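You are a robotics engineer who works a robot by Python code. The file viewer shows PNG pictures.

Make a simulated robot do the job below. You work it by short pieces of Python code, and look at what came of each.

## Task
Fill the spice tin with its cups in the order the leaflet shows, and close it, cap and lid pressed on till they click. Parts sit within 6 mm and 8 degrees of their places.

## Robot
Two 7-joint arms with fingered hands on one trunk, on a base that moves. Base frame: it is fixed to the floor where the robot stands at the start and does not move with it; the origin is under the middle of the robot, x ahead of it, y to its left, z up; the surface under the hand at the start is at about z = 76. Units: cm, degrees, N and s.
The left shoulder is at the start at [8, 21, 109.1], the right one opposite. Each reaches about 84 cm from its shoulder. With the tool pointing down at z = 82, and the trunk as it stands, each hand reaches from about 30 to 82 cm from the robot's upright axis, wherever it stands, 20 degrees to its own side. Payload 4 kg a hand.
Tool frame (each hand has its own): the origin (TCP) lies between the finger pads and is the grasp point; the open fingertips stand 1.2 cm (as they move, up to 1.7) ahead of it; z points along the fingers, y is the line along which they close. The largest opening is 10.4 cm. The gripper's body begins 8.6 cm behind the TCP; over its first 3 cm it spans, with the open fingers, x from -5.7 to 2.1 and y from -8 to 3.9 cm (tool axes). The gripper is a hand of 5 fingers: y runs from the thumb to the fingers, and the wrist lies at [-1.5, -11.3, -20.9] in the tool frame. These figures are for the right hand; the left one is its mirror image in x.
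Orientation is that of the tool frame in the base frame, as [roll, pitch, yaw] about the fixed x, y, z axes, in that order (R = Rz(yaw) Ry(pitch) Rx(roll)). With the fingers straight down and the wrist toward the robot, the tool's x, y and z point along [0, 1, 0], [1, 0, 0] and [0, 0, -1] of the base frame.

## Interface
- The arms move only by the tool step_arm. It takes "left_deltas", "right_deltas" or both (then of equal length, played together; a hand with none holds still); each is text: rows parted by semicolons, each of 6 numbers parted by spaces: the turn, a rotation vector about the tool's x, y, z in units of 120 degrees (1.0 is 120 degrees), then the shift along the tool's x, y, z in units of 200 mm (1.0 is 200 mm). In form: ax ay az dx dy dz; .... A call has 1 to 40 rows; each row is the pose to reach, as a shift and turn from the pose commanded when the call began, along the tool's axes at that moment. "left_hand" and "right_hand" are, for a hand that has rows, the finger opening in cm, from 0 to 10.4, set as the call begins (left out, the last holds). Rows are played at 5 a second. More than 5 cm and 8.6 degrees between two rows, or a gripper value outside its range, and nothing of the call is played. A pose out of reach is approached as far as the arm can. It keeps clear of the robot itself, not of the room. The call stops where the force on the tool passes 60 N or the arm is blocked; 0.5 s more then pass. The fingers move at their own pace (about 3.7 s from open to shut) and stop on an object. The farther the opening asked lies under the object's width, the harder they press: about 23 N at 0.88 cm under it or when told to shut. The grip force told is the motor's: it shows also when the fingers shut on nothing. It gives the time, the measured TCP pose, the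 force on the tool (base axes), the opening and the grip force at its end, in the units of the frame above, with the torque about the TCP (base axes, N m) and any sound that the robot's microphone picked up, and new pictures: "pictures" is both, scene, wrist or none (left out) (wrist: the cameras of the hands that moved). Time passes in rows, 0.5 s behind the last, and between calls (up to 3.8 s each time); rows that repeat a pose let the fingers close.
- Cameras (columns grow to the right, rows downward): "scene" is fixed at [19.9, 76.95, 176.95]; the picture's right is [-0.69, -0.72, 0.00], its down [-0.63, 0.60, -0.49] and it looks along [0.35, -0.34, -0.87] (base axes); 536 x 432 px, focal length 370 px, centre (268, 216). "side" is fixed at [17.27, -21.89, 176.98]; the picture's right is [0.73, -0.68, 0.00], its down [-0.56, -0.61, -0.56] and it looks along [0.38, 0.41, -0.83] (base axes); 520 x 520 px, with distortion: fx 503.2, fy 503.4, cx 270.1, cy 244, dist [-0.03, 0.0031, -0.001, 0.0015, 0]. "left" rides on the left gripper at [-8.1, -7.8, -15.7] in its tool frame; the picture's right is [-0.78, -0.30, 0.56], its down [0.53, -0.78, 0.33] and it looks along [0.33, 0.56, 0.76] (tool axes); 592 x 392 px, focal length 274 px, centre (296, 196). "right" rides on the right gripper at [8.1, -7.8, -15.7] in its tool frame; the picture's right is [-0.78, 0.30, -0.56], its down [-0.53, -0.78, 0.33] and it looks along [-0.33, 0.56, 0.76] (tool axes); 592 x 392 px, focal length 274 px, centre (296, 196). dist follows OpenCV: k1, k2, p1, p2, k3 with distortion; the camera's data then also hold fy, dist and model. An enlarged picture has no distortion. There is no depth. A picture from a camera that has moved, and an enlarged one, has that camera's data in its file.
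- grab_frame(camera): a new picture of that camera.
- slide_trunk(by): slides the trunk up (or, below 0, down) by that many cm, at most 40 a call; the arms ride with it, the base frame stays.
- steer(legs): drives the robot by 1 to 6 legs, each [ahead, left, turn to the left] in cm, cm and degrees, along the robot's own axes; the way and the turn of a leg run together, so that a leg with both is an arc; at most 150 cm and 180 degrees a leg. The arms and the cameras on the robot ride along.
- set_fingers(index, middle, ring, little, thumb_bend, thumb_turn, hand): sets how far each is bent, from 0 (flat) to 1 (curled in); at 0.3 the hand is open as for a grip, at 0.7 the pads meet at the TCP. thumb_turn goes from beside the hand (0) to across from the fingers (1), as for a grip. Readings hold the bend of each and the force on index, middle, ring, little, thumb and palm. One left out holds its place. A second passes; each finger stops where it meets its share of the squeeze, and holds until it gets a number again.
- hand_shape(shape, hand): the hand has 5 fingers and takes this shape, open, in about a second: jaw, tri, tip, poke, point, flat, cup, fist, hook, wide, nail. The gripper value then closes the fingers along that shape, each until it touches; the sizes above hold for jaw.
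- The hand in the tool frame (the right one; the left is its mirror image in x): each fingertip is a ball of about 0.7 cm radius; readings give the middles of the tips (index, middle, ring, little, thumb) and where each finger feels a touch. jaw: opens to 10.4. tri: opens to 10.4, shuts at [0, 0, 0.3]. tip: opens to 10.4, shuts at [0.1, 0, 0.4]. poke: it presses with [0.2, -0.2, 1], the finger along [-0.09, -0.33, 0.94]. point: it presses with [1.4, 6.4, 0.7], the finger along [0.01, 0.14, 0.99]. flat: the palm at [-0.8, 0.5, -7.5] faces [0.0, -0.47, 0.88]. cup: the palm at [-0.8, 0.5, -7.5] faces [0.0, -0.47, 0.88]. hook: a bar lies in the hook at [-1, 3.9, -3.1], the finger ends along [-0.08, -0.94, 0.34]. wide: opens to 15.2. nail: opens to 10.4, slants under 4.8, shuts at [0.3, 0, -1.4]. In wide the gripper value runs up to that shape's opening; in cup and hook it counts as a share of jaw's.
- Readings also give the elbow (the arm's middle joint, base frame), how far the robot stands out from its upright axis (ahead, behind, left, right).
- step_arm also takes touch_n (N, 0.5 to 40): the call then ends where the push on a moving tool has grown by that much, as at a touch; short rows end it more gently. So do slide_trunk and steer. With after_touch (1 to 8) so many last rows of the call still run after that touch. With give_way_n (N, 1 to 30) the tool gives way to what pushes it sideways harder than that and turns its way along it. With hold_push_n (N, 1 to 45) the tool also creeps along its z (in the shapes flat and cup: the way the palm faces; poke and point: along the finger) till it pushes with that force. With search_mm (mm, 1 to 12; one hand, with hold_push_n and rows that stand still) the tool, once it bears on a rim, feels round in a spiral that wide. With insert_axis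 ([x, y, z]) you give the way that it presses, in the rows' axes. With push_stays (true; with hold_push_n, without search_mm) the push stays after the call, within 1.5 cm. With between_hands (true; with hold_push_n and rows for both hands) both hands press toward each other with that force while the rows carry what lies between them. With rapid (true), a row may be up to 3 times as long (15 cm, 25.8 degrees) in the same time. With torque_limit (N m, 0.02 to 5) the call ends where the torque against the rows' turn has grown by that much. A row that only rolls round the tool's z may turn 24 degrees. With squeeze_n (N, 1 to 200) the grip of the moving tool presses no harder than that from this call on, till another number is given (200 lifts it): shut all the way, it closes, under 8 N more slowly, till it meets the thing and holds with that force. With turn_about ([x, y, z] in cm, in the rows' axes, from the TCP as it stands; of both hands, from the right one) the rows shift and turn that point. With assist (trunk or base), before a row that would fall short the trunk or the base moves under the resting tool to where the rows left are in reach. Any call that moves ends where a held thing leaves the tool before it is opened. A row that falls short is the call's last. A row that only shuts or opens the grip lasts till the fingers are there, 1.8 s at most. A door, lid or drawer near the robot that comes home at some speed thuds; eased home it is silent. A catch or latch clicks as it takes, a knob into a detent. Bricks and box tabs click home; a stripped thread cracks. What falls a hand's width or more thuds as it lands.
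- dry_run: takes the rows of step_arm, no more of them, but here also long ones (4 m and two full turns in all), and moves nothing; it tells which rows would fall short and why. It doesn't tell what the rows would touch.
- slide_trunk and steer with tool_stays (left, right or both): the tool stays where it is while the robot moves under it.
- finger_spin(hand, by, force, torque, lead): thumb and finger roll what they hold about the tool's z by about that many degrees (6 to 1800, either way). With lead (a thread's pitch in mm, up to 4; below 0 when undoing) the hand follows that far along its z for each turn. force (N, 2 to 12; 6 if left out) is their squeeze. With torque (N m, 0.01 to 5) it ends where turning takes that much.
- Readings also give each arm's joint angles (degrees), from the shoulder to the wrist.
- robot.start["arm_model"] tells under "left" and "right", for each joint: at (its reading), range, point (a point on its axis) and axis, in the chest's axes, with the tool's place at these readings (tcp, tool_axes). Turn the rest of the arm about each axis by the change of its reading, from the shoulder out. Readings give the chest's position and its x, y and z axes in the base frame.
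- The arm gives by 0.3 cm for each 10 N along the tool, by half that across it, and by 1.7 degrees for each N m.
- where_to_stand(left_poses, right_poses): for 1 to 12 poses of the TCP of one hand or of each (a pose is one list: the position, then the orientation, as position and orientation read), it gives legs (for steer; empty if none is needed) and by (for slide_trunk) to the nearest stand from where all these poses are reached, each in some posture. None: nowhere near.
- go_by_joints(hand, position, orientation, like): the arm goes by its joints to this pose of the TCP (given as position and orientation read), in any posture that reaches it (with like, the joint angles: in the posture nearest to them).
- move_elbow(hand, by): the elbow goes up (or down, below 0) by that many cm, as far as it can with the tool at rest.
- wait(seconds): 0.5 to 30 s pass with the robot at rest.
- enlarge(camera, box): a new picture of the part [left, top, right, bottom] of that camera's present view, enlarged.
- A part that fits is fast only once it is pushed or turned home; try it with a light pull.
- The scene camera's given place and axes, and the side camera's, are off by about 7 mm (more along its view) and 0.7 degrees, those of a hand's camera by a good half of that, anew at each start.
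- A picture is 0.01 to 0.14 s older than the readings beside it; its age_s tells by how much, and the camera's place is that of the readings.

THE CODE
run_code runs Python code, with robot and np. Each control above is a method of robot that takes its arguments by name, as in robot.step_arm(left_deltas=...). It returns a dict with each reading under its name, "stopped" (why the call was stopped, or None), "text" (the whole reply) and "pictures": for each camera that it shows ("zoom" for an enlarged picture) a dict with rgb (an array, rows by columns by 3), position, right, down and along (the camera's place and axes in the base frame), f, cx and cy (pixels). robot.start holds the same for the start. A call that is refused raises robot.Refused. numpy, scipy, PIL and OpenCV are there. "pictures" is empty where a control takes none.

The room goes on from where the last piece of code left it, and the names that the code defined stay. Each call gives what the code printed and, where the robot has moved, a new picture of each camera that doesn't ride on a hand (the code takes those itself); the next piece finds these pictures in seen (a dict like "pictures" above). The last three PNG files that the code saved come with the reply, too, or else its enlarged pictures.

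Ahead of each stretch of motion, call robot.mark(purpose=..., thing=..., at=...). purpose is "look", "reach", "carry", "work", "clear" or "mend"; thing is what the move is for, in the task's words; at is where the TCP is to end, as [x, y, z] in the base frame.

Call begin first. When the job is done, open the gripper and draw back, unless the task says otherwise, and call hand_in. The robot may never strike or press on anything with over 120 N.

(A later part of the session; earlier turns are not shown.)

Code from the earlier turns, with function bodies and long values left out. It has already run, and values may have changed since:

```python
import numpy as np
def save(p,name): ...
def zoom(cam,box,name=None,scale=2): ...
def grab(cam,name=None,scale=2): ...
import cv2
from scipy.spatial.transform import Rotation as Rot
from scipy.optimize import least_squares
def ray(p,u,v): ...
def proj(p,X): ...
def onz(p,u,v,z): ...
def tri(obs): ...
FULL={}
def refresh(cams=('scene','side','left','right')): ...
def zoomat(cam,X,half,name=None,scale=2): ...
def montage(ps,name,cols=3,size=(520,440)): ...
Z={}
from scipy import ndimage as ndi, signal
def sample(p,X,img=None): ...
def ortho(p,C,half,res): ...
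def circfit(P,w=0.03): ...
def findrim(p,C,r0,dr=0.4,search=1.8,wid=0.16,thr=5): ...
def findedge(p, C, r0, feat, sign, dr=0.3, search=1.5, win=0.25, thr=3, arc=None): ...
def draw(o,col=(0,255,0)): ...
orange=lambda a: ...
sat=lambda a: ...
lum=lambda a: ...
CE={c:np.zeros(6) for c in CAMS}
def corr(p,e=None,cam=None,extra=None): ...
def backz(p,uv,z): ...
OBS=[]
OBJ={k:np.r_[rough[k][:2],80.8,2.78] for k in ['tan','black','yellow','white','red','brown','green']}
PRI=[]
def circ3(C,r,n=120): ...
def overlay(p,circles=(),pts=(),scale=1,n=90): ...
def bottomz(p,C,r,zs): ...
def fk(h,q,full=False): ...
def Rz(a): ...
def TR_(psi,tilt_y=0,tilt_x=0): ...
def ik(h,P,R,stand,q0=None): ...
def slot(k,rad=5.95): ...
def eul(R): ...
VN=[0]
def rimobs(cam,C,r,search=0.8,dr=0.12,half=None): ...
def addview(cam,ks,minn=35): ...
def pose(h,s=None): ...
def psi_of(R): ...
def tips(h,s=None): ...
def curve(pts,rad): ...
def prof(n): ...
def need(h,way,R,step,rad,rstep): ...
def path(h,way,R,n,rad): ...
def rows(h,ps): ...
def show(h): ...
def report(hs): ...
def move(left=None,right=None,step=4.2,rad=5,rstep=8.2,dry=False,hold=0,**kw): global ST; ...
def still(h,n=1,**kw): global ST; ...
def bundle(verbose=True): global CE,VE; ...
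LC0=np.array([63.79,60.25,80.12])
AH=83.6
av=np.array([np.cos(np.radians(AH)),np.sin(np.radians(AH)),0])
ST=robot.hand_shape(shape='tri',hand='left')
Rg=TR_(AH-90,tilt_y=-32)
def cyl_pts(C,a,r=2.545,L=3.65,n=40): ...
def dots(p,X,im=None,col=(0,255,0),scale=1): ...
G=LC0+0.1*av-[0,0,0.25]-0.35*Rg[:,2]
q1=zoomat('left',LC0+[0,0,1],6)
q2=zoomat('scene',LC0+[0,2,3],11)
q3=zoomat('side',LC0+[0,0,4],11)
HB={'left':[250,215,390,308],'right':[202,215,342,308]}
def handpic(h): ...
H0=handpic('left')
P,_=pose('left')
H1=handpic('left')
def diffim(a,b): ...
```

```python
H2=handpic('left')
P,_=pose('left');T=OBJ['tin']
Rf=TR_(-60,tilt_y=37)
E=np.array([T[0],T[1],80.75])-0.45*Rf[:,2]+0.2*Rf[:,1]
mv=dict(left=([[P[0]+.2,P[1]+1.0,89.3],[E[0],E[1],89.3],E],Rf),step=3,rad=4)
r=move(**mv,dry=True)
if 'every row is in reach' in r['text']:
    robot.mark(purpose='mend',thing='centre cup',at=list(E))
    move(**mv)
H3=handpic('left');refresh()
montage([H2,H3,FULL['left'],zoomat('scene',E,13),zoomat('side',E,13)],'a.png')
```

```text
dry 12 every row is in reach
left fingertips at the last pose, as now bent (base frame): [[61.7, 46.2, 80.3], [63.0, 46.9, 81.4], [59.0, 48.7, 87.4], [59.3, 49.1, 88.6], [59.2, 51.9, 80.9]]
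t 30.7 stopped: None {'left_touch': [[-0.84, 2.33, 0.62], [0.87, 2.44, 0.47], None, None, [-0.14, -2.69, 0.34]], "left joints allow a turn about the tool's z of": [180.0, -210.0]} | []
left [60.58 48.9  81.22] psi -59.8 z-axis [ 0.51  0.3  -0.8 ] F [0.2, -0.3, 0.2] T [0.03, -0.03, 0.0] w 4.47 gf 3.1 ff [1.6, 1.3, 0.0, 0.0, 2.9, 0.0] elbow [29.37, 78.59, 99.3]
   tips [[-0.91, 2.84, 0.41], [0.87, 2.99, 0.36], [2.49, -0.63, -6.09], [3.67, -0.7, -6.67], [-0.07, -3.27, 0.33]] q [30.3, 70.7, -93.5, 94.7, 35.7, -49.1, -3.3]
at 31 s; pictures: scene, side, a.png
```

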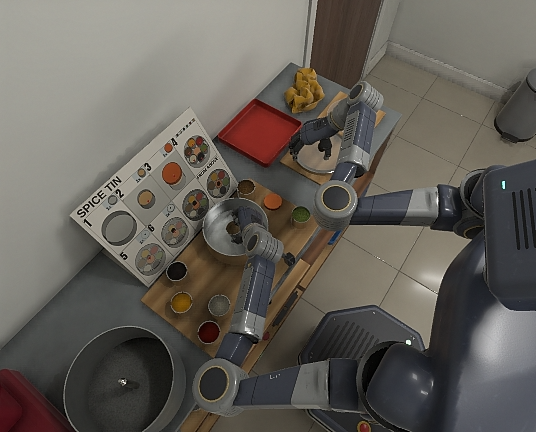

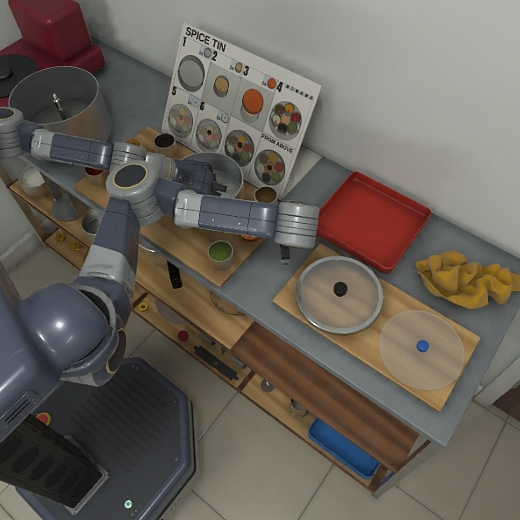

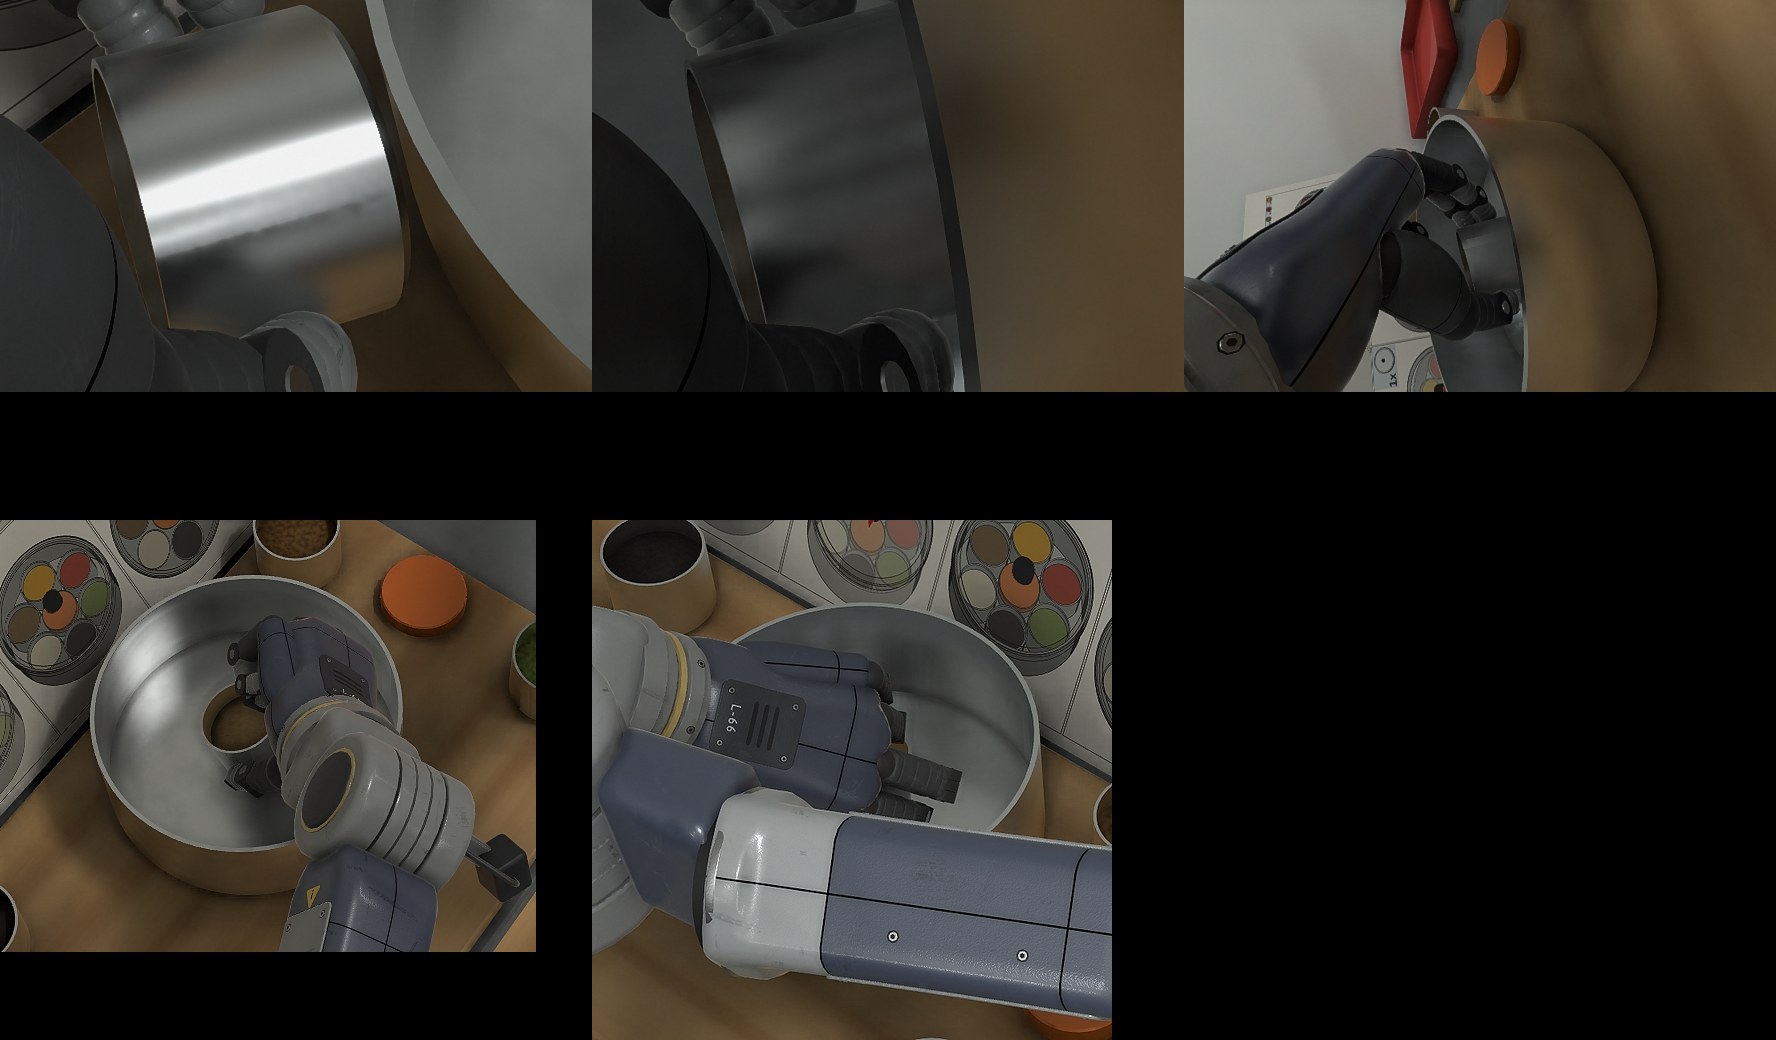

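```python
def tocam(p,C,Rm):
    q=dict(p);q.update(position=Rm.T@(p['position']-C),right=Rm.T@p['right'],down=Rm.T@p['down'],along=Rm.T@p['along']);return q
def Rn(t): return Rot.from_rotvec(np.radians([-t[1],t[0],0])).as_matrix()  # axis leans toward (tx,ty) degrees
def fit3(obs,C,t,r,sz=0.5,st=10):
    def f(x):
        e=[]
        for q,uv in obs:
            P=backz(tocam(q,x[:3],Rn(x[3:])),uv,0);e.append((np.hypot(P[:,0],P[:,1])-r)/0.02/np.sqrt(max(1,len(uv)/20)))
        e.append([(x[2]-C[2])/sz]);e.append((x[3:]-t)/st);return np.concatenate(e)
    s=least_squares(f,np.r_[C,t],loss='soft_l1');return s.x,np.sqrt(np.diag(np.linalg.inv(s.jac.T@s.jac))),s.cost
C=np.array([T[0]+.43,T[1]+.25,82.5]);t0=16*np.array([.866,.5])
qs=zoomat('scene',C,4.5)
o=findrim(tocam(corr(qs),C,Rn(t0)),np.zeros(3),2.47,dr=0.06,search=0.8);print(o['q'],o['n'],o['rms'])
uvh=np.array([(689,68),(703,95),(722,160),(745,245),(762,310),(697,130),(719,215),(742,300)])-[592,0]
x,sd,c=fit3([(corr(qs),o['uv']),(corr(H3),uvh.astype(float))],C,t0,2.47);print(x,sd,c)
ax=Rn(x[3:])[:,2];CC=x[:3]-ax*1.825
montage([dots(qs,cyl_pts(CC,ax),draw(o,(255,0,0))),dots(H3,cyl_pts(CC,ax))],'a.png',cols=2)
d=np.r_[ax[:2],0];d/=np.linalg.norm(d);low=x[:3]-ax*3.65+2.545*(d-ax*(d@ax))/np.linalg.norm(d-ax*(d@ax));print('low',low,'final',low-2.545*d)
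o=rimobs('scene',OBJ['tin'],9.16);print(o['q'],o['n'])
```

```text
[ 0.23 -0.05  2.48] 33 0.010697361503150695
[61.34 49.44 82.55 14.84  8.49] [0.01 0.01 0.   0.03 0.08] 53.12446604193962
low [62.52 50.11 78.32] final [60.31 48.85 78.32]
[60.77 49.2   9.17] 91
at 31 s; pictures: a.png
```

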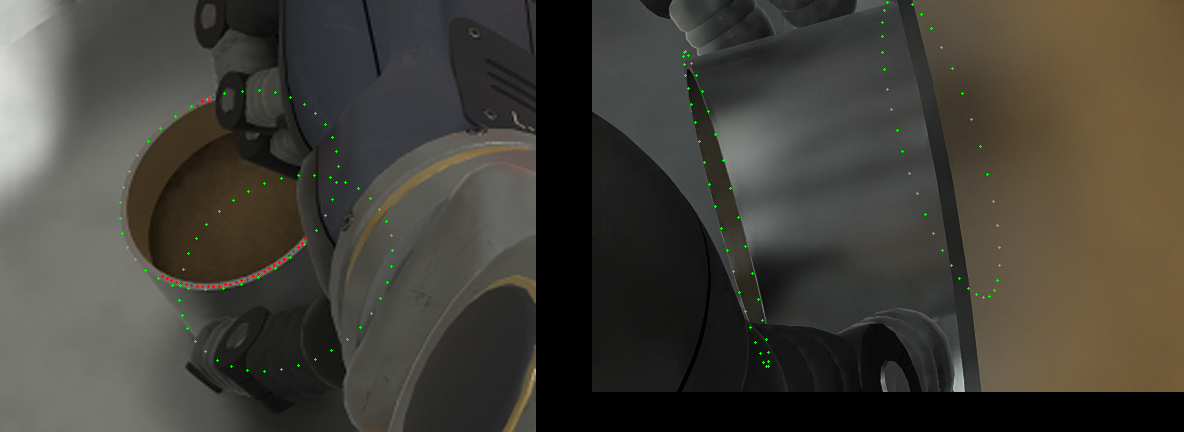

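```python
P,R=pose('left')
move(left=([P+[0.45,0.36,-0.25],P+[0.43,0.34,-0.65]],None),step=0.35,rad=0.2,touch_n=2.5)
still('left',1,left_hand=6.8)
refresh(['scene','left'])
o=rimobs('scene',[T[0],T[1],81.47],2.47);print(o['q'],o['n'],o['rms'])
montage([draw(o),handpic('left')],'a.png',cols=2)
```

```text
t 32.0 stopped: None {'left_touch': [[-0.8, 2.3, 0.57], [0.92, 2.42, 0.39], None, None, [-0.04, -2.64, 0.33]], "left joints allow a turn about the tool's z of": [180.0, -210.0]} | []
left [61.15 49.23 80.58] psi -59.7 z-axis [ 0.51  0.3  -0.8 ] F [-1.3, -0.4, -0.2] T [-0.02, -0.04, -0.01] w 4.52 gf 2.8 ff [1.4, 1.5, 0.0, 0.1, 2.8, 0.1] elbow [29.44, 78.71, 98.94]
   tips [[-0.91, 2.84, 0.41], [0.87, 2.99, 0.36], [2.49, -0.63, -6.09], [3.67, -0.7, -6.67], [0.04, -3.15, 0.33]] q [30.6, 70.2, -94.0, 93.4, 35.7, -47.7, -4.2]
t 33.5 stopped: None {'left_mean force': [-0.17, 0.06, -0.2], 'right_mean force': [-0.21, -0.05, 0.1], "left joints allow a turn about the tool's z of": [180.0, -210.0]} | []
left [61.13 49.25 80.55] psi -59.8 z-axis [ 0.51  0.3  -0.8 ] F [0.1, 0.5, -0.1] T [-0.01, 0.01, -0.02] w 6.95 gf 0.0 ff [0.0, 0.1, 0.0, 0.1, 0.1, 0.0] elbow [29.44, 78.71, 98.94]
   tips [[-0.81, 4.18, 0.4], [0.83, 4.08, 0.37], [2.58, -0.58, -5.66], [3.63, -0.71, -6.34], [-0.04, -4.25, 0.29]] q [30.6, 70.2, -94.0, 93.4, 35.7, -47.7, -4.2]
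[61.37 49.6   2.47] 51 0.006484000120336051
at 34 s; pictures: scene, side, a.png
```

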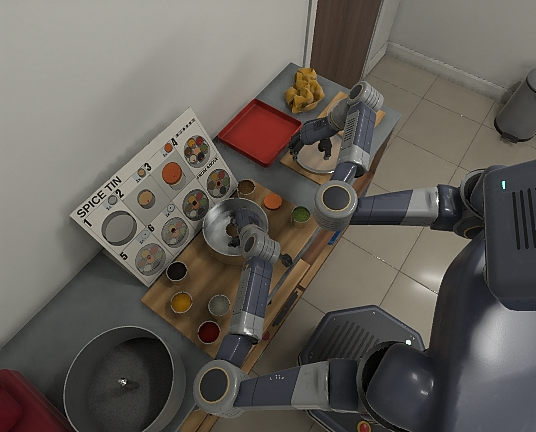

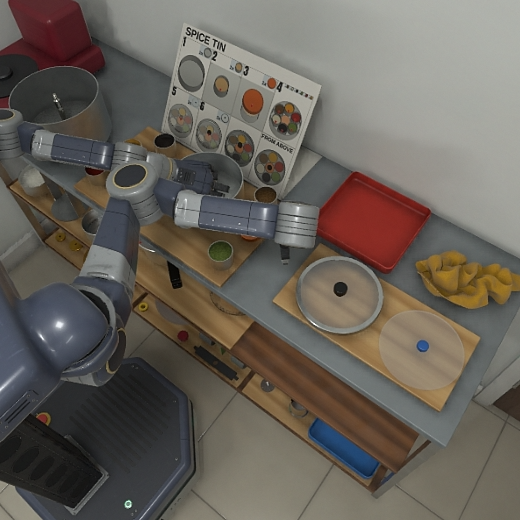

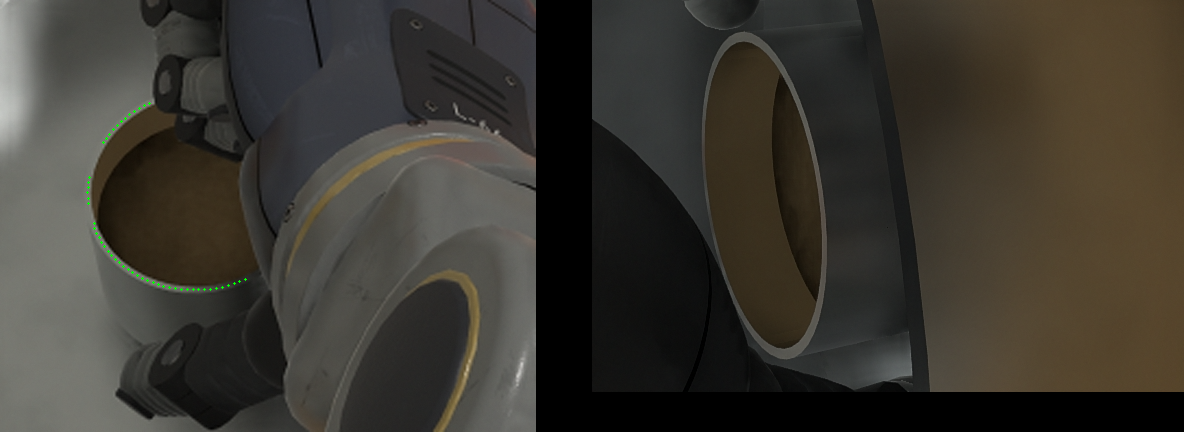

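```python
still('left',1,left_hand=0,squeeze_n=3)
o=rimobs('scene',[61.3,49.5,81.47],2.47);print(o['q'],o['n'],o['rms'])
d=np.r_[T[:2]-o['q'][:2],0.08];print(d)
assert np.linalg.norm(d)<1.2
P,R=pose('left')
move(left=([P+d],None),step=0.35)
o=rimobs('scene',[T[0],T[1],81.5],2.47);print(o['q'],o['n'],o['rms'])
montage([draw(o),handpic('left')],'a.png',cols=2)
```

```text
t 35.4 stopped: None {'left_mean force': [0.08, -0.09, -0.05], 'left_touch': [[-0.8, 2.05, 0.55], [0.72, 2.14, 0.39], None, None, [-0.01, -2.85, 0.29]], 'right_mean force': [0.05, 0.19, -0.05], "left joints allow a turn about the tool's z of": [180.0, -210.0]} | []
left [61.13 49.26 80.55] psi -59.8 z-axis [ 0.51  0.3  -0.8 ] F [0.5, -0.4, -0.2] T [0.0, -0.03, -0.02] w 4.49 gf 3.2 ff [1.8, 1.2, 0.0, 0.1, 3.1, 0.0] elbow [29.44, 78.71, 98.94]
   tips [[-0.93, 2.72, 0.48], [0.84, 2.81, 0.36], [2.42, -0.69, -5.76], [3.58, -0.75, -6.44], [0.0, -3.36, 0.28]] q [30.6, 70.1, -94.0, 93.5, 35.6, -47.7, -4.2]
[61.28 49.75  2.47] 47 0.007428361508242039
[-0.51 -0.54  0.08]
t 36.5 stopped: None {'left_touch': [[-0.81, 2.09, 0.52], [0.76, 2.26, 0.34], None, None, [0.0, -2.75, 0.32]], "left joints allow a turn about the tool's z of": [180.0, -210.0]} | []
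left [60.61 48.81 80.51] psi -59.8 z-axis [ 0.52  0.3  -0.8 ] F [0.2, -0.6, -0.2] T [-0.03, -0.02, 0.0] w 4.37 gf 2.9 ff [2.1, 1.1, 0.2, 0.0, 3.3, 0.0] elbow [29.4, 78.44, 98.7]
   tips [[-0.88, 2.52, 0.52], [0.84, 2.81, 0.36], [2.53, -0.59, -6.04], [3.54, -0.86, -6.62], [0.0, -3.36, 0.28]] q [30.2, 69.7, -93.9, 94.4, 34.6, -48.8, -3.2]
[60.8  49.28  2.46] 44 0.006910798671457592
at 37 s; pictures: scene, side, a.png
```

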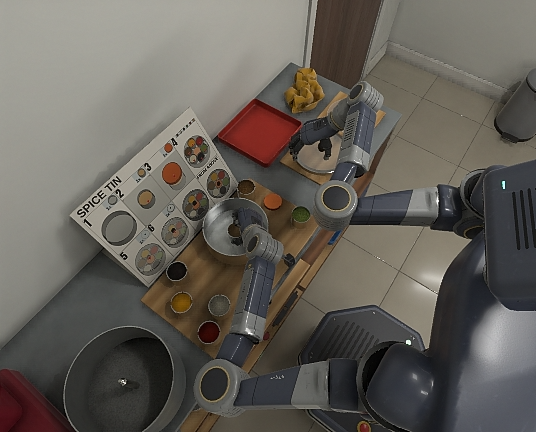

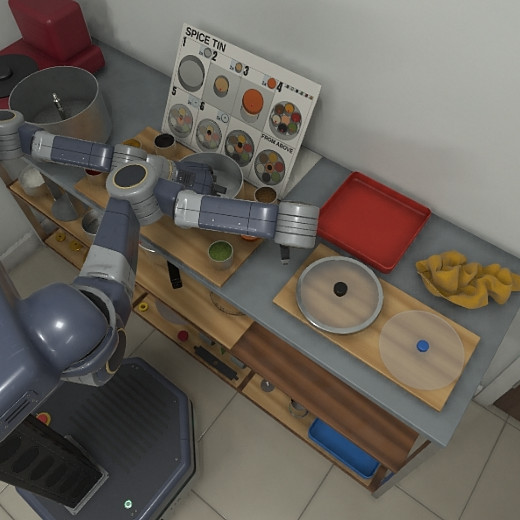

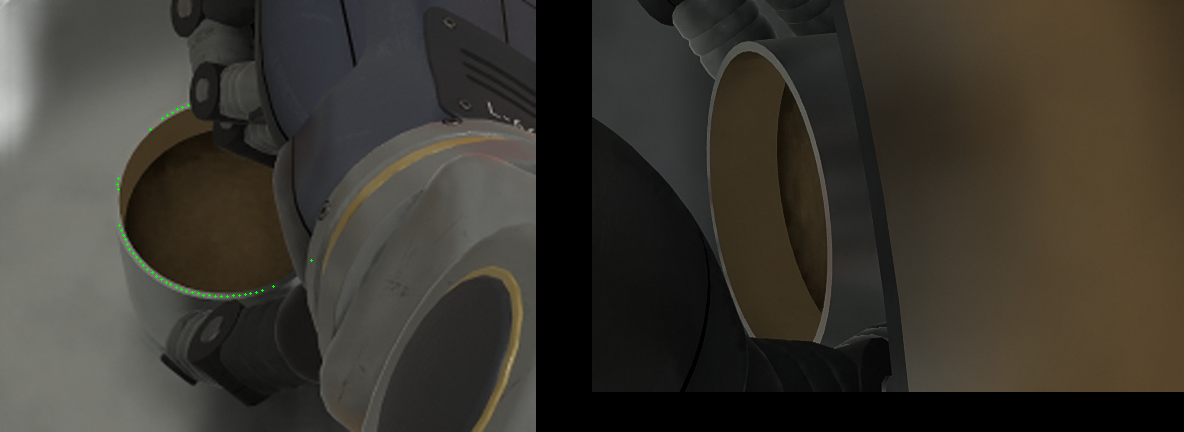

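```python
P,R=pose('left',H0['st']);qq=corr(q3)
for nm,u,v,xx in [('thIP',1371,327,-.85),('thMCP',1329,255,0),('iPIP',1523,212,-1.75),('iDIP',1537,268,-1.65),('rPIP',1456,219,1.8),('rDIP',1404,232,1.75)]:
    o_,d_=ray(qq,u-1184,v);o_=R.T@(o_-P);d_=R.T@d_;print(nm,o_+d_*(xx-o_[0])/d_[0])
print('px/cm',qq['f']/((P-qq['position'])@qq['along']))
robot.mark(purpose='clear',thing='centre cup',at=[47.4,67.1,90])
still('left',1,left_hand=7.0)
OBJ['tan2']=np.array([60.8,49.25,81.47,2.47])
a=addview('left',['tan2','tin'],minn=25);b=addview('scene',['tan2'])
montage(a+b,'a.png')
```

```text
thIP [-0.85 -4.12 -1.69]
thMCP [ 0.   -4.3  -5.07]
iPIP [-1.75  3.99 -3.5 ]
iDIP [-1.65  3.64 -0.98]
rPIP [ 1.8   2.15 -3.63]
rDIP [ 1.75 -0.31 -4.13]
px/cm 22.562141858191154
t 37.9 stopped: None {'left_mean force': [0.09, -0.03, -0.15], 'right_mean force': [0.05, 0.07, 0.0], "left joints allow a turn about the tool's z of": [180.0, -210.0]} | []
left [60.62 48.79 80.54] psi -59.8 z-axis [ 0.51  0.3  -0.8 ] F [0.4, -0.3, 0.2] T [0.0, -0.03, -0.01] w 7.06 gf 0.0 ff [0.0, 0.0, 0.0, 0.0, 0.0, 0.1] elbow [29.4, 78.44, 98.7]
   tips [[-0.85, 4.19, 0.37], [0.9, 4.24, 0.41], [2.49, -0.68, -5.56], [3.69, -0.83, -6.21], [-0.02, -4.33, 0.35]] q [30.2, 69.7, -93.8, 94.4, 34.6, -48.8, -3.2]
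left tan2 [60.92 49.31  2.5 ] [0.12 0.06] 120 0.008 
left tin [60.5  49.21  9.06] [-0.26 -0.  ] 32 0.02 
scene tan2 [60.81 49.26  2.46] [0.01 0.01] 43 0.013
at 38 s; pictures: scene, side, a.png
```

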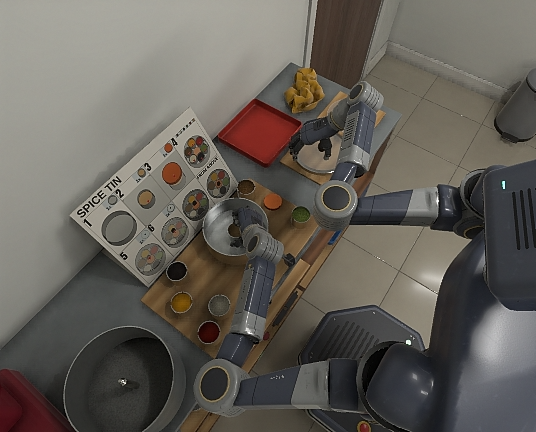

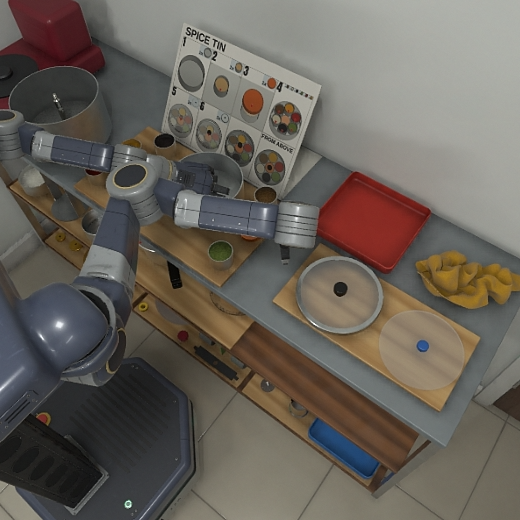

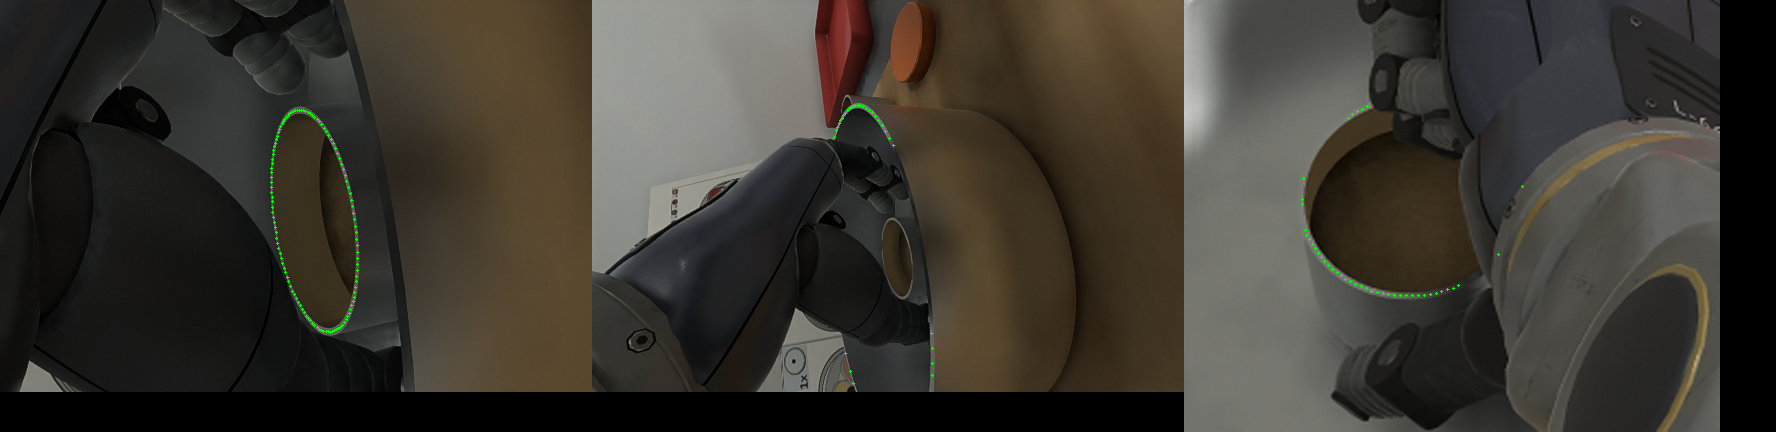

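```python
OBS=[o for o in OBS if not(o[0]=='tin' and o[2]==f'left{VN[0]-1}')]
ST=robot.hand_shape(shape='tri',hand='right')
P,R=pose('left');c=OBJ['cap']
robot.mark(purpose='reach',thing='cap',at=[c[0],c[1],78.8])
mv=dict(left=([P+[-1,-.5,9],[50,75,91]],TR_(10)),right=([[c[0],c[1]-3,88.5],[c[0],c[1],83]],TR_(10)),rad=5)
r=move(**mv,dry=True)
if 'every row is in reach' in r['text']: move(**mv,right_hand=7.0)
a=addview('left',['tan2','tin','black','white','yellow']);b=addview('right',['brown','tin','green']);c_=addview('scene',['tan2'])+addview('side',['tan2'])
bundle()
montage([FULL['left'],FULL['right']],'a.png',cols=2)
```

```text
dry 12 every row is in reach
left fingertips at the last pose, as now bent (base frame): [[54.2, 74.8, 90.6], [53.9, 76.6, 90.6], [48.7, 77.3, 96.5], [48.4, 78.5, 97.2], [45.6, 74.2, 90.6]]
right fingertips at the last pose, as now bent (base frame): [[67.2, 35.5, 82.8], [67.6, 33.7, 82.7], [61.2, 31.0, 88.2], [61.3, 29.9, 88.9], [55.8, 32.5, 82.9]]
t 41.7 stopped: None {"left joints allow a turn about the tool's z of": [180.0, -160.0], "right joints allow a turn about the tool's z of": [140.0, -160.0]} | []
left [50.   75.23 91.07] psi 10.0 z-axis [ 0.01  0.   -1.  ] F [0.3, 0.8, -0.4] T [-0.01, -0.01, -0.01] w 7.06 gf 0.1 ff [0.0, 0.0, 0.0, 0.1, 0.0, 0.0] elbow [14.46, 86.42, 97.9]
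   tips [[-0.85, 4.19, 0.37], [0.9, 4.24, 0.41], [2.47, -0.69, -5.51], [3.69, -0.83, -6.21], [-0.02, -4.33, 0.35]] q [65.5, 69.5, -66.3, 105.6, 55.6, -84.3, 28.4]
right [61.84 33.7  83.09] psi 9.8 z-axis [-0.  0. -1.] F [0.2, 0.2, 0.3] T [0.0, 0.0, -0.01] w 7.16 gf 0.0 ff [0.0, 0.1, 0.0, 0.1, 0.0, 0.1] elbow [25.09, 45.62, 102.84]
   tips [[0.93, 4.21, 0.41], [-0.95, 4.21, 0.45], [-2.46, -0.74, -5.44], [-3.59, -0.83, -6.13], [0.01, -4.29, 0.31]] q [-59.1, 77.7, 89.7, 96.8, -53.3, -63.1, -42.9]
left tan2 fail too many indices for array: array is 1-dimensional
left tin [60.81 49.35  9.12] [0.05 0.14] 32 0.005 REJ
left black [62.53 69.29  2.74] [-0.05  0.08] 116 0.006 
left white [47.31 67.07  2.68] [-0.07  0.01] 54 0.011 
left yellow [54.81 73.66  2.74] [-0.05  0.04] 120 0.002 
right brown [69.72 37.21  2.75] [-0.    0.09] 91 0.009 
right tin [60.75 49.31  9.19] [-0.01  0.1 ] 42 0.017 
right green [51.14 32.09  2.77] [-0.05  0.06] 23 0.003 REJ
scene tan2 [60.81 49.25  2.47] [ 0.01 -0.  ] 92 0.006 
side tan2 [61.05 48.46  2.62] [ 0.25 -0.79] 4 0.004 REJ
cost 82.493879334634
scene [ 0.22  0.09  0.07 -0.23  0.3   0.15] [0.12 0.13 0.2  0.06 0.06 0.08]
side [-0.29  0.14  0.73  0.13 -0.11  0.06] [0.16 0.14 0.23 0.04 0.06 0.07]
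left [-0.18 -0.25  0.34  0.38 -0.45  0.21] [0.13 0.07 0.15 0.08 0.07 0.08]
right [-0.11 -0.05  0.14  0.33 -0.16 -0.16] [0.11 0.1  0.18 0.08 0.07 0.08]
black [62.57 69.23 81.55  2.75] [0.09 0.07 0.18 0.  ]
brown [69.72 37.14 81.55  2.75] [0.1  0.08 0.18 0.  ]
cap [61.6  33.46 78.45  2.83] [0.1  0.08 0.2  0.03]
green [51.19 32.05 81.55  2.75] [0.09 0.08 0.18 0.  ]
inner [ 67.91 -12.83  77.34   8.86] [0.15 0.14 0.2  0.02]
lid [64.5   7.4  78.69  8.59] [0.12 0.11 0.19 0.02]
red [44.01 73.4  81.55  2.75] [0.08 0.07 0.18 0.  ]
tan [61.87 76.7  81.15  2.47] [0.09 0.07 0.19 0.  ]
tan2 [60.75 49.31 81.52  2.46] [0.1  0.08 0.2  0.01]
tin [60.76 49.23 84.15  9.17] [0.09 0.07 0.18 0.01]
white [47.37 67.08 81.55  2.75] [0.08 0.06 0.18 0.  ]
yellow [54.85 73.64 81.55  2.75] [0.08 0.07 0.18 0.  ]
left0 [ 0.07 -0.   -0.   -0.07 -0.01  0.04]
left1 [ 0.01  0.03  0.06  0.03 -0.05  0.06]
left11 [ 0.   -0.03  0.08 -0.    0.04 -0.13]
left4 [ 0.06 -0.09 -0.04 -0.02 -0.05 -0.01]
left6 [-0.15  0.07 -0.07  0.01  0.02  0.  ]
left7 [ 0.07 -0.04  0.01  0.13  0.06  0.  ]
left9 [ 0.02  0.01  0.   -0.01  0.02  0.  ]
right0 [-0.03 -0.04 -0.06  0.    0.05  0.  ]
right12 [ 0.01 -0.04 -0.02 -0.05 -0.01 -0.02]
right2 [-0.03 -0.    0.09  0.07 -0.07  0.04]
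right5 [-0.02  0.11 -0.03 -0.    0.02  0.02]
at 42 s; pictures: scene, side, a.png
```

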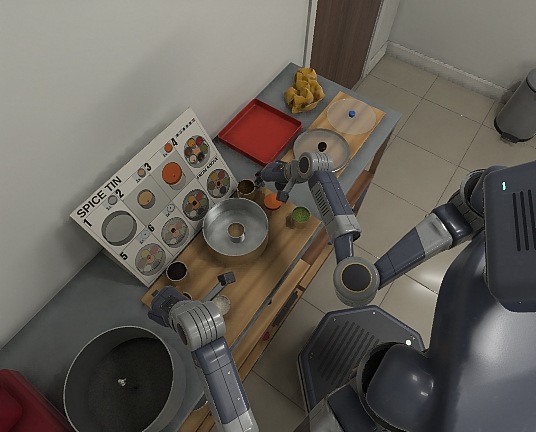

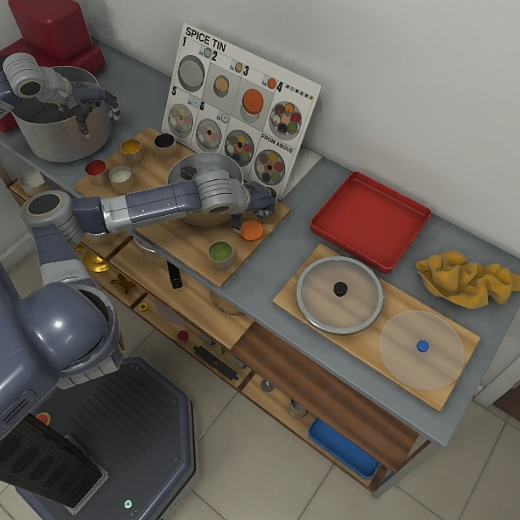

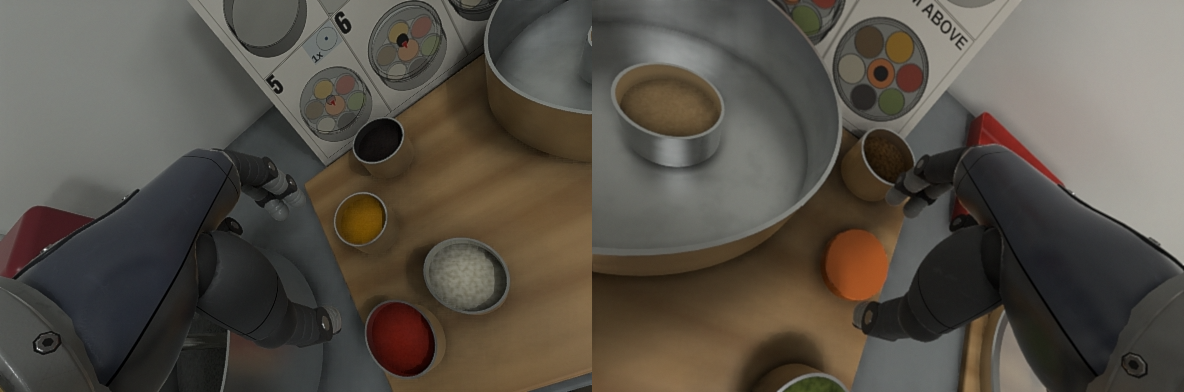

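```python
OBS=[o for o in OBS if not(o[0]=='white' and o[2]=='left11')]
o=rimobs('right',OBJ['tan2'],2.47);print(o['q'],o['n'],o['rms']);OBS.append(('tan2','right','right12',o['raw'],o['uv']))
bundle(False);print(OBJ['tan2'],OBJ['tin'],OBJ['white'])
ZB=OBJ['white'][2]-4.04
def contour(p,mask,bad=None):
    m=ndi.binary_opening(ndi.binary_fill_holes(mask),iterations=2);l,n=ndi.label(m);m=l==(np.argmax(np.bincount(l.ravel())[1:])+1)
    c=max(cv2.findContours(m.astype(np.uint8),cv2.RETR_EXTERNAL,cv2.CHAIN_APPROX_NONE)[0],key=len)[:,0]
    H,W=m.shape;k=(c[:,0]>2)&(c[:,1]>2)&(c[:,0]<W-3)&(c[:,1]<H-3)
    hull=cv2.convexHull(c.astype(np.float32));k&=np.array([cv2.pointPolygonTest(hull,(float(a),float(b)),True)<1.3 for a,b in c])
    c=c[k].astype(float)+.5;d=c-c.mean(0);c+=.5*d/np.linalg.norm(d,axis=1)[:,None]
    return c[::4]
def capcont(p): return contour(p,ndi.gaussian_filter(orange(p['rgb'].astype(float)),.8)>21)
from scipy.spatial import ConvexHull
def silres(q,uv,X):
    h=ConvexHull(proj(q,X));e=(uv@h.equations[:,:2].T+h.equations[:,2]).max(1);return e*((X.mean(0)-q['position'])@q['along'])/q['f']
def lathe(C,t,prof_,n=73):
    return np.concatenate([circ3([0,0,z],r,n)[:-1] for r,z in prof_])@Rn(t).T+C
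capprof=lambda r,h:[(r,0),(r,h-.12),(r-.04,h-.04),(r-.12,h)]
refresh()
cp=[zoomat(c,[61.6,33.46,78],4.2) for c in ['right','side']]+[Z['cap','left'],Z['cap','right'],Z['cap','scene']]
cc_=[capcont(p) for p in cp]
def f(x): return np.concatenate([silres(corr(p),uv,lathe([x[2+2*i],x[3+2*i],ZB],[0,0],capprof(x[0],x[1]))) for i,(p,uv) in enumerate(zip(cp,cc_))])
s=least_squares(f,[2.8,1.0]+[61.6,33.46]*len(cp),loss='cauchy',f_scale=.02,diff_step=1e-4);print(s.x,np.median(np.abs(s.fun)));CAPR,CAPH=s.x[:2];CAPXY=s.x[2:4]
montage([draw(dict(p=p,uv=uv)) for p,uv in zip(cp,cc_)],'a.png')
```

```text
[60.73 49.4   2.47] 92 0.0025420400212724822
[60.75 49.31 81.53  2.46] [60.76 49.23 84.15  9.17] [47.37 67.08 81.55  2.75]
[ 2.81  1.19 61.52 33.58 61.52 33.36 61.43 33.53 61.64 33.47 61.53 33.52] 0.009204657272433633
at 42 s; pictures: a.png
```

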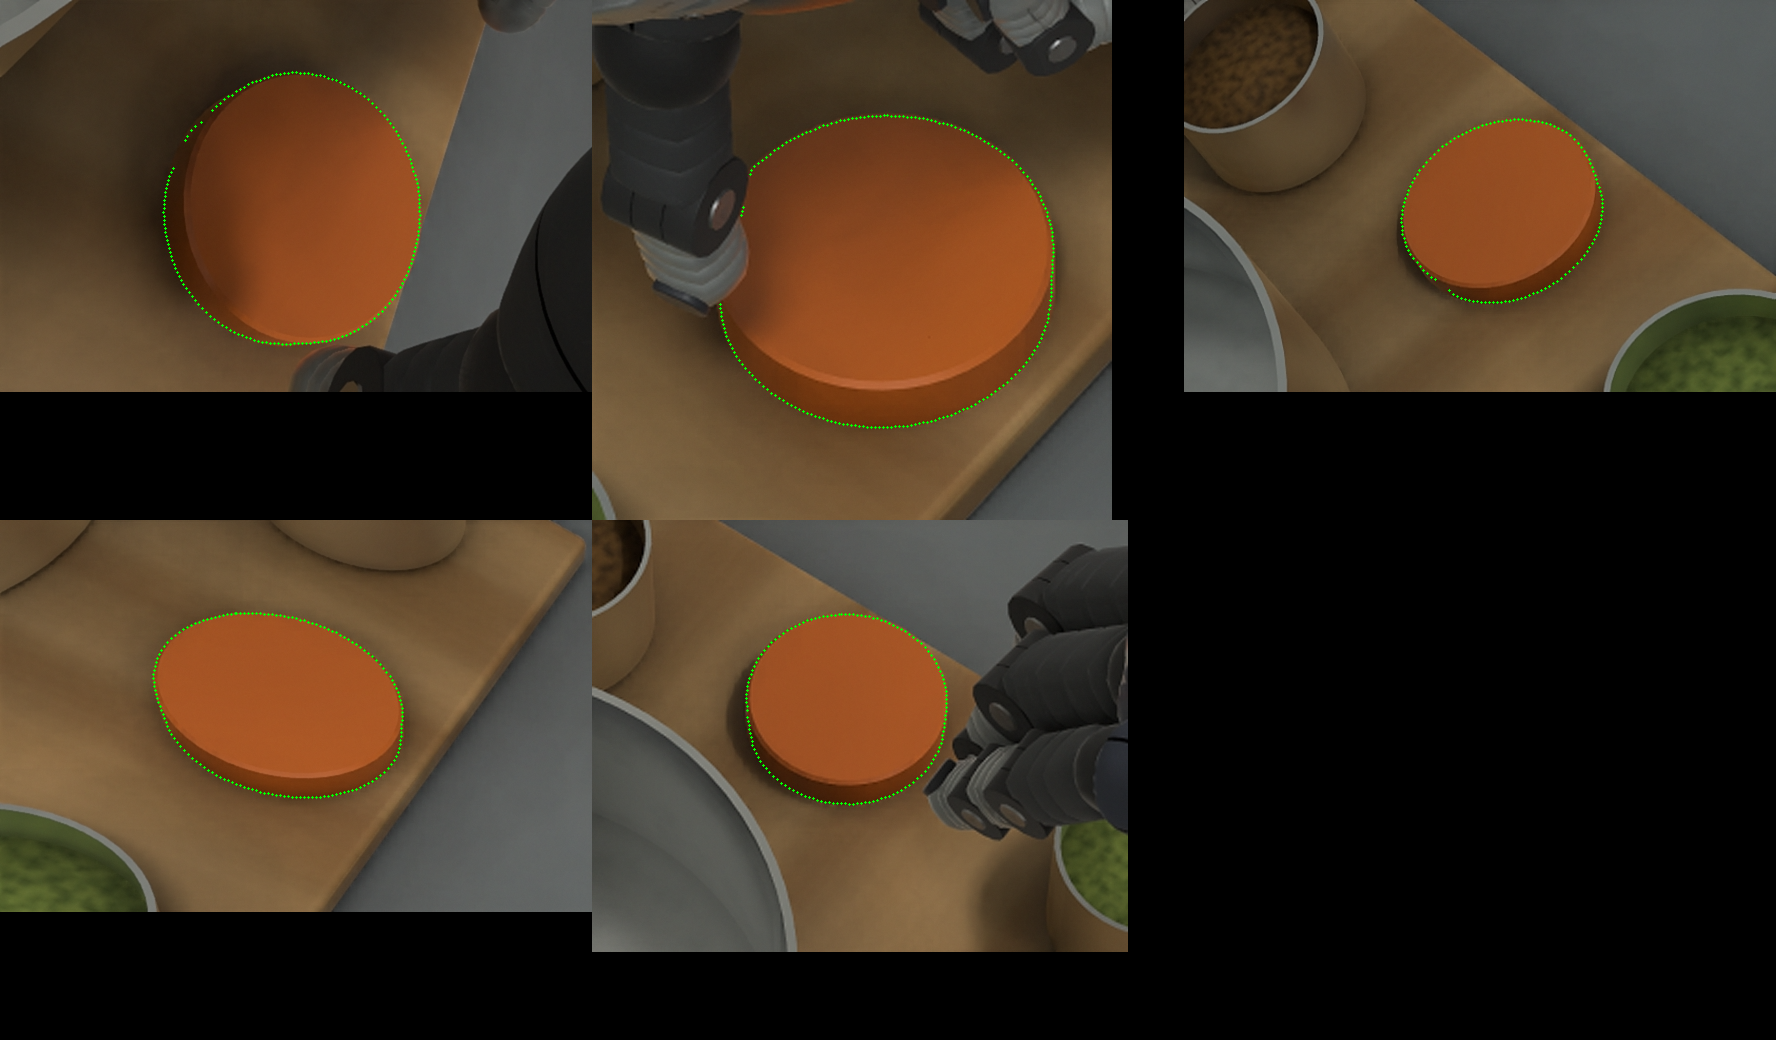

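```python
def descend(h,xy,z1,z2,R=None,touch=2,fine=0.12,back=None,**kw):
    global ST
    P0,R0_=pose(h);R=R0_ if R is None else R
    E=np.array([xy[0],xy[1],z1]);n=max(1,int(np.ceil(np.linalg.norm(E-P0)/0.5)));rv=Rot.from_matrix(R0_.T@R).as_rotvec();ps=[]
    for i in range(1,n+1):
        u=min(1,i/n*1.6);ps.append((np.r_[P0[:2]+(E-P0)[:2]*u,P0[2]+(z1-P0[2])*i/n],R0_@Rot.from_rotvec(rv*u).as_matrix()))
    m=int(np.ceil((z1-z2)/fine))
    for i in range(1,m+1): ps.append((np.array([xy[0],xy[1],z1+(z2-z1)*i/m]),R))
    if back: ps.append((np.array([xy[0],xy[1],z2+back]),R));kw['after_touch']=1
    ST=robot.step_arm(**{h+'_deltas':rows(h,ps)},touch_n=touch,**kw);report([h])
Rc=TR_(-10)
descend('right',CAPXY+0.12*Rc[:2,1],79.2,78.2,Rc,touch=2.5,back=0.15)
print(ST['text'].split('\n')[-3:])
refresh(['right','side'])
montage([handpic('right'),zoomat('side',[61.6,33.46,79],7)],'a.png',cols=2)
```

```text
t 45.9 stopped: stopped in row 18 (right hand): the force on the tool changed by as much as was asked; the commanded pose now lies on the row's line, as far along as the tool got {'right_touch': [None, [-1.21, 4.25, 1.23], None, None, [0.34, -4.76, 1.16]], "right joints allow a turn about the tool's z of": [140.0, -180.0], 'stopped in row 18 (right hand)': "the force on the tool changed by as much as was asked; the commanded pose now lies on the row's line, as far along as the tool got"} | []
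right [61.45 33.31 78.44] psi -9.8 z-axis [ 0. -0. -1.] F [0.5, -0.4, 1.9] T [-0.05, -0.04, -0.03] w 7.17 gf 0.1 ff [0.0, 1.3, 0.0, 0.1, 0.4, 0.1] elbow [22.41, 45.58, 100.26]
   tips [[0.93, 4.21, 0.41], [-0.85, 4.23, 0.4], [-2.46, -0.74, -5.44], [-3.59, -0.83, -6.13], [0.01, -4.29, 0.31]] q [-64.3, 72.8, 94.2, 93.0, -64.6, -50.2, -13.2]
['chest position: [5.06, 36.99, 109.15]', 'chest axes: [[0.985, 0.1726, -0.0022], [-0.1726, 0.985, -0.0015], [0.0019, 0.0019, 1.0]]', "stopped in row 18 (right hand): the force on the tool changed by as much as was asked; the commanded pose now lies on the row's line, as far along as the tool got"]
at 46 s; pictures: scene, side, a.png
```

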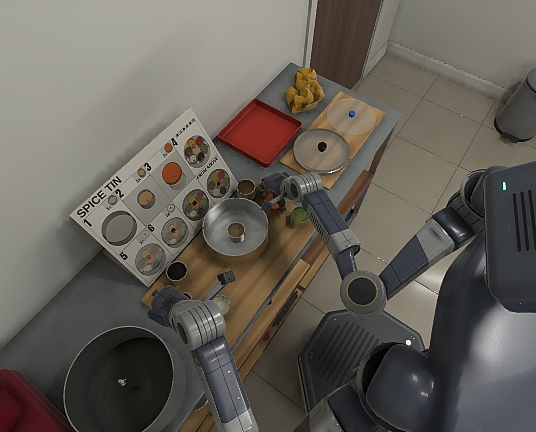

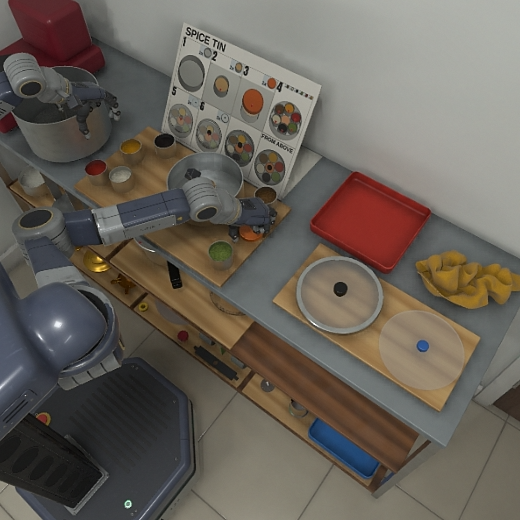

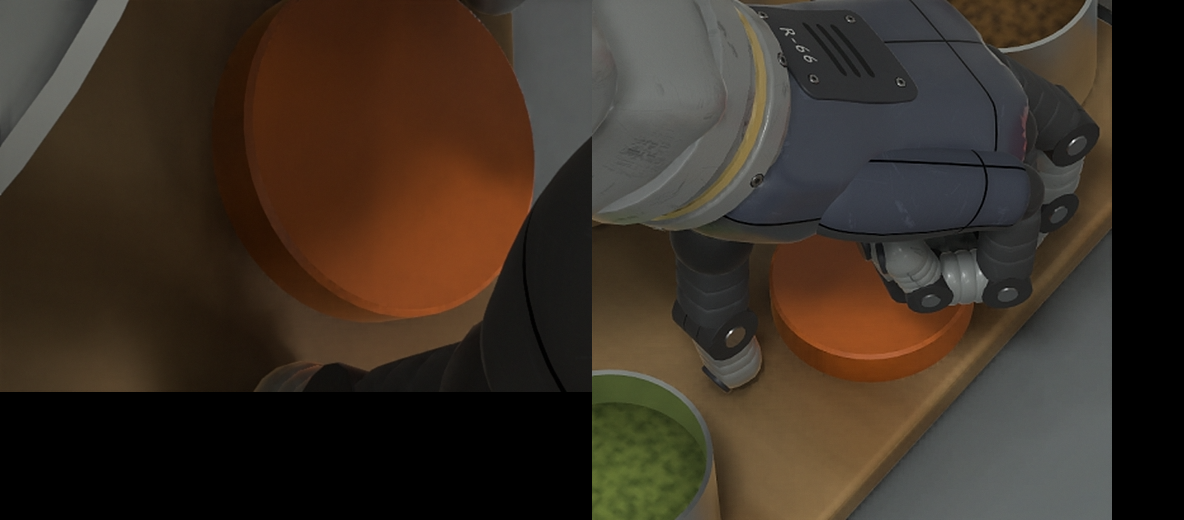

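```python
PRI.append(('white',2,81.28,0.12))
addview('right',['brown','tin','tan2'])
bundle(False);ZB=OBJ['white'][2]-4.05;print(ZB,OBJ['tan2'],OBJ['tin'],CE['right'],CE['left'])
def capfit(ps,C,t=(0,0),sz=0.3,st=5):
    cs=[capcont(p) for p in ps];C=np.array(C,float)
    def f(x): return np.concatenate([silres(corr(p),uv,lathe(x[:3],x[3:],capprof(CAPR,CAPH)))/0.02/np.sqrt(len(uv)/20) for p,uv in zip(ps,cs)]+[[(x[2]-C[2])/sz],(x[3:]-t)/st])
    s=least_squares(lambda y:f(y+np.r_[C,t]),np.zeros(5),loss='soft_l1',f_scale=.5,x_scale=[.1,.1,.1,2,2]);x=s.x+np.r_[C,t]
    ims=[dots(p,lathe(x[:3],x[3:],[(CAPR,0),(CAPR-.12,CAPH)],49),draw(dict(p=p,uv=uv),(0,0,255))) for p,uv in zip(ps,cs)]
    return x,np.sqrt(np.diag(np.linalg.inv(s.jac.T@s.jac))),s.cost,ims
x,sd,cst,ims=capfit([zoomat('right',[61.55,33.5,78],4.2)],[61.55,33.5,ZB],st=0.1)
P,R=pose('right');rel=R.T@(x[:3]-P);print(x,sd,cst,'rel',rel)
assert np.abs(rel[:2]).max()<0.5
move(right=([P+R@np.array([rel[0],rel[1]+0.12,-0.13])],None),right_hand=0,squeeze_n=4,hold=5)
refresh(['right','side'])
x,sd,cst,ims2=capfit([zoomat('right',[61.55,33.5,78],4.2)],x[:3])
P,R=pose('right');rel=R.T@(x[:3]-P);print(x,sd,cst,'rel',rel)
montage(ims+ims2+[zoomat('side',[61.6,33.46,79],6)],'a.png')
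```

```text
right brown [69.69 37.22  2.75] [-0.04  0.08] 116 0.006 
right tin [60.77 49.28  9.13] [0.   0.05] 26 0.009 REJ
right tan2 [60.74 49.44  2.48] [-0.01  0.13] 44 0.003 
77.31101045483508 [60.8  49.31 81.35  2.46] [60.82 49.23 83.96  9.17] [-0.17 -0.01  0.33  0.37 -0.17 -0.18] [-0.06 -0.24  0.48  0.38 -0.48  0.19]
[61.61 33.51 77.14  0.   -0.  ] [0.01 0.02 0.03 0.1  0.1 ] 7.14274525335888 rel [0.23 0.12 1.3 ]
t 47.6 stopped: None {'left_mean force': [0.19, -0.13, 0.04], 'right_mean force': [0.17, 0.05, 0.07], 'right_touch': [[0.82, 2.37, 0.42], [-0.83, 2.54, 0.36], None, None, [-0.12, -3.09, 0.32]], "right joints allow a turn about the tool's z of": [130.0, -180.0]} | []
right [61.72 33.82 78.52] psi -9.8 z-axis [ 0. -0. -1.] F [0.8, -0.2, 0.3] T [-0.03, -0.02, 0.0] w 4.98 gf 4.6 ff [1.6, 2.2, 0.1, 0.0, 3.8, 0.0] elbow [22.33, 45.58, 100.55]
   tips [[0.87, 2.86, 0.45], [-0.87, 3.03, 0.37], [-2.51, -0.62, -5.77], [-3.59, -0.86, -6.45], [-0.02, -3.75, 0.2]] q [-63.9, 73.0, 93.9, 92.1, -65.2, -50.2, -12.6]
[61.46 33.26 76.94 -2.75  0.15] [0.04 0.05 0.08 1.21 1.09] 30.163043652369332 rel [-0.6  -0.16  1.58]
at 48 s; pictures: scene, side, a.png
```

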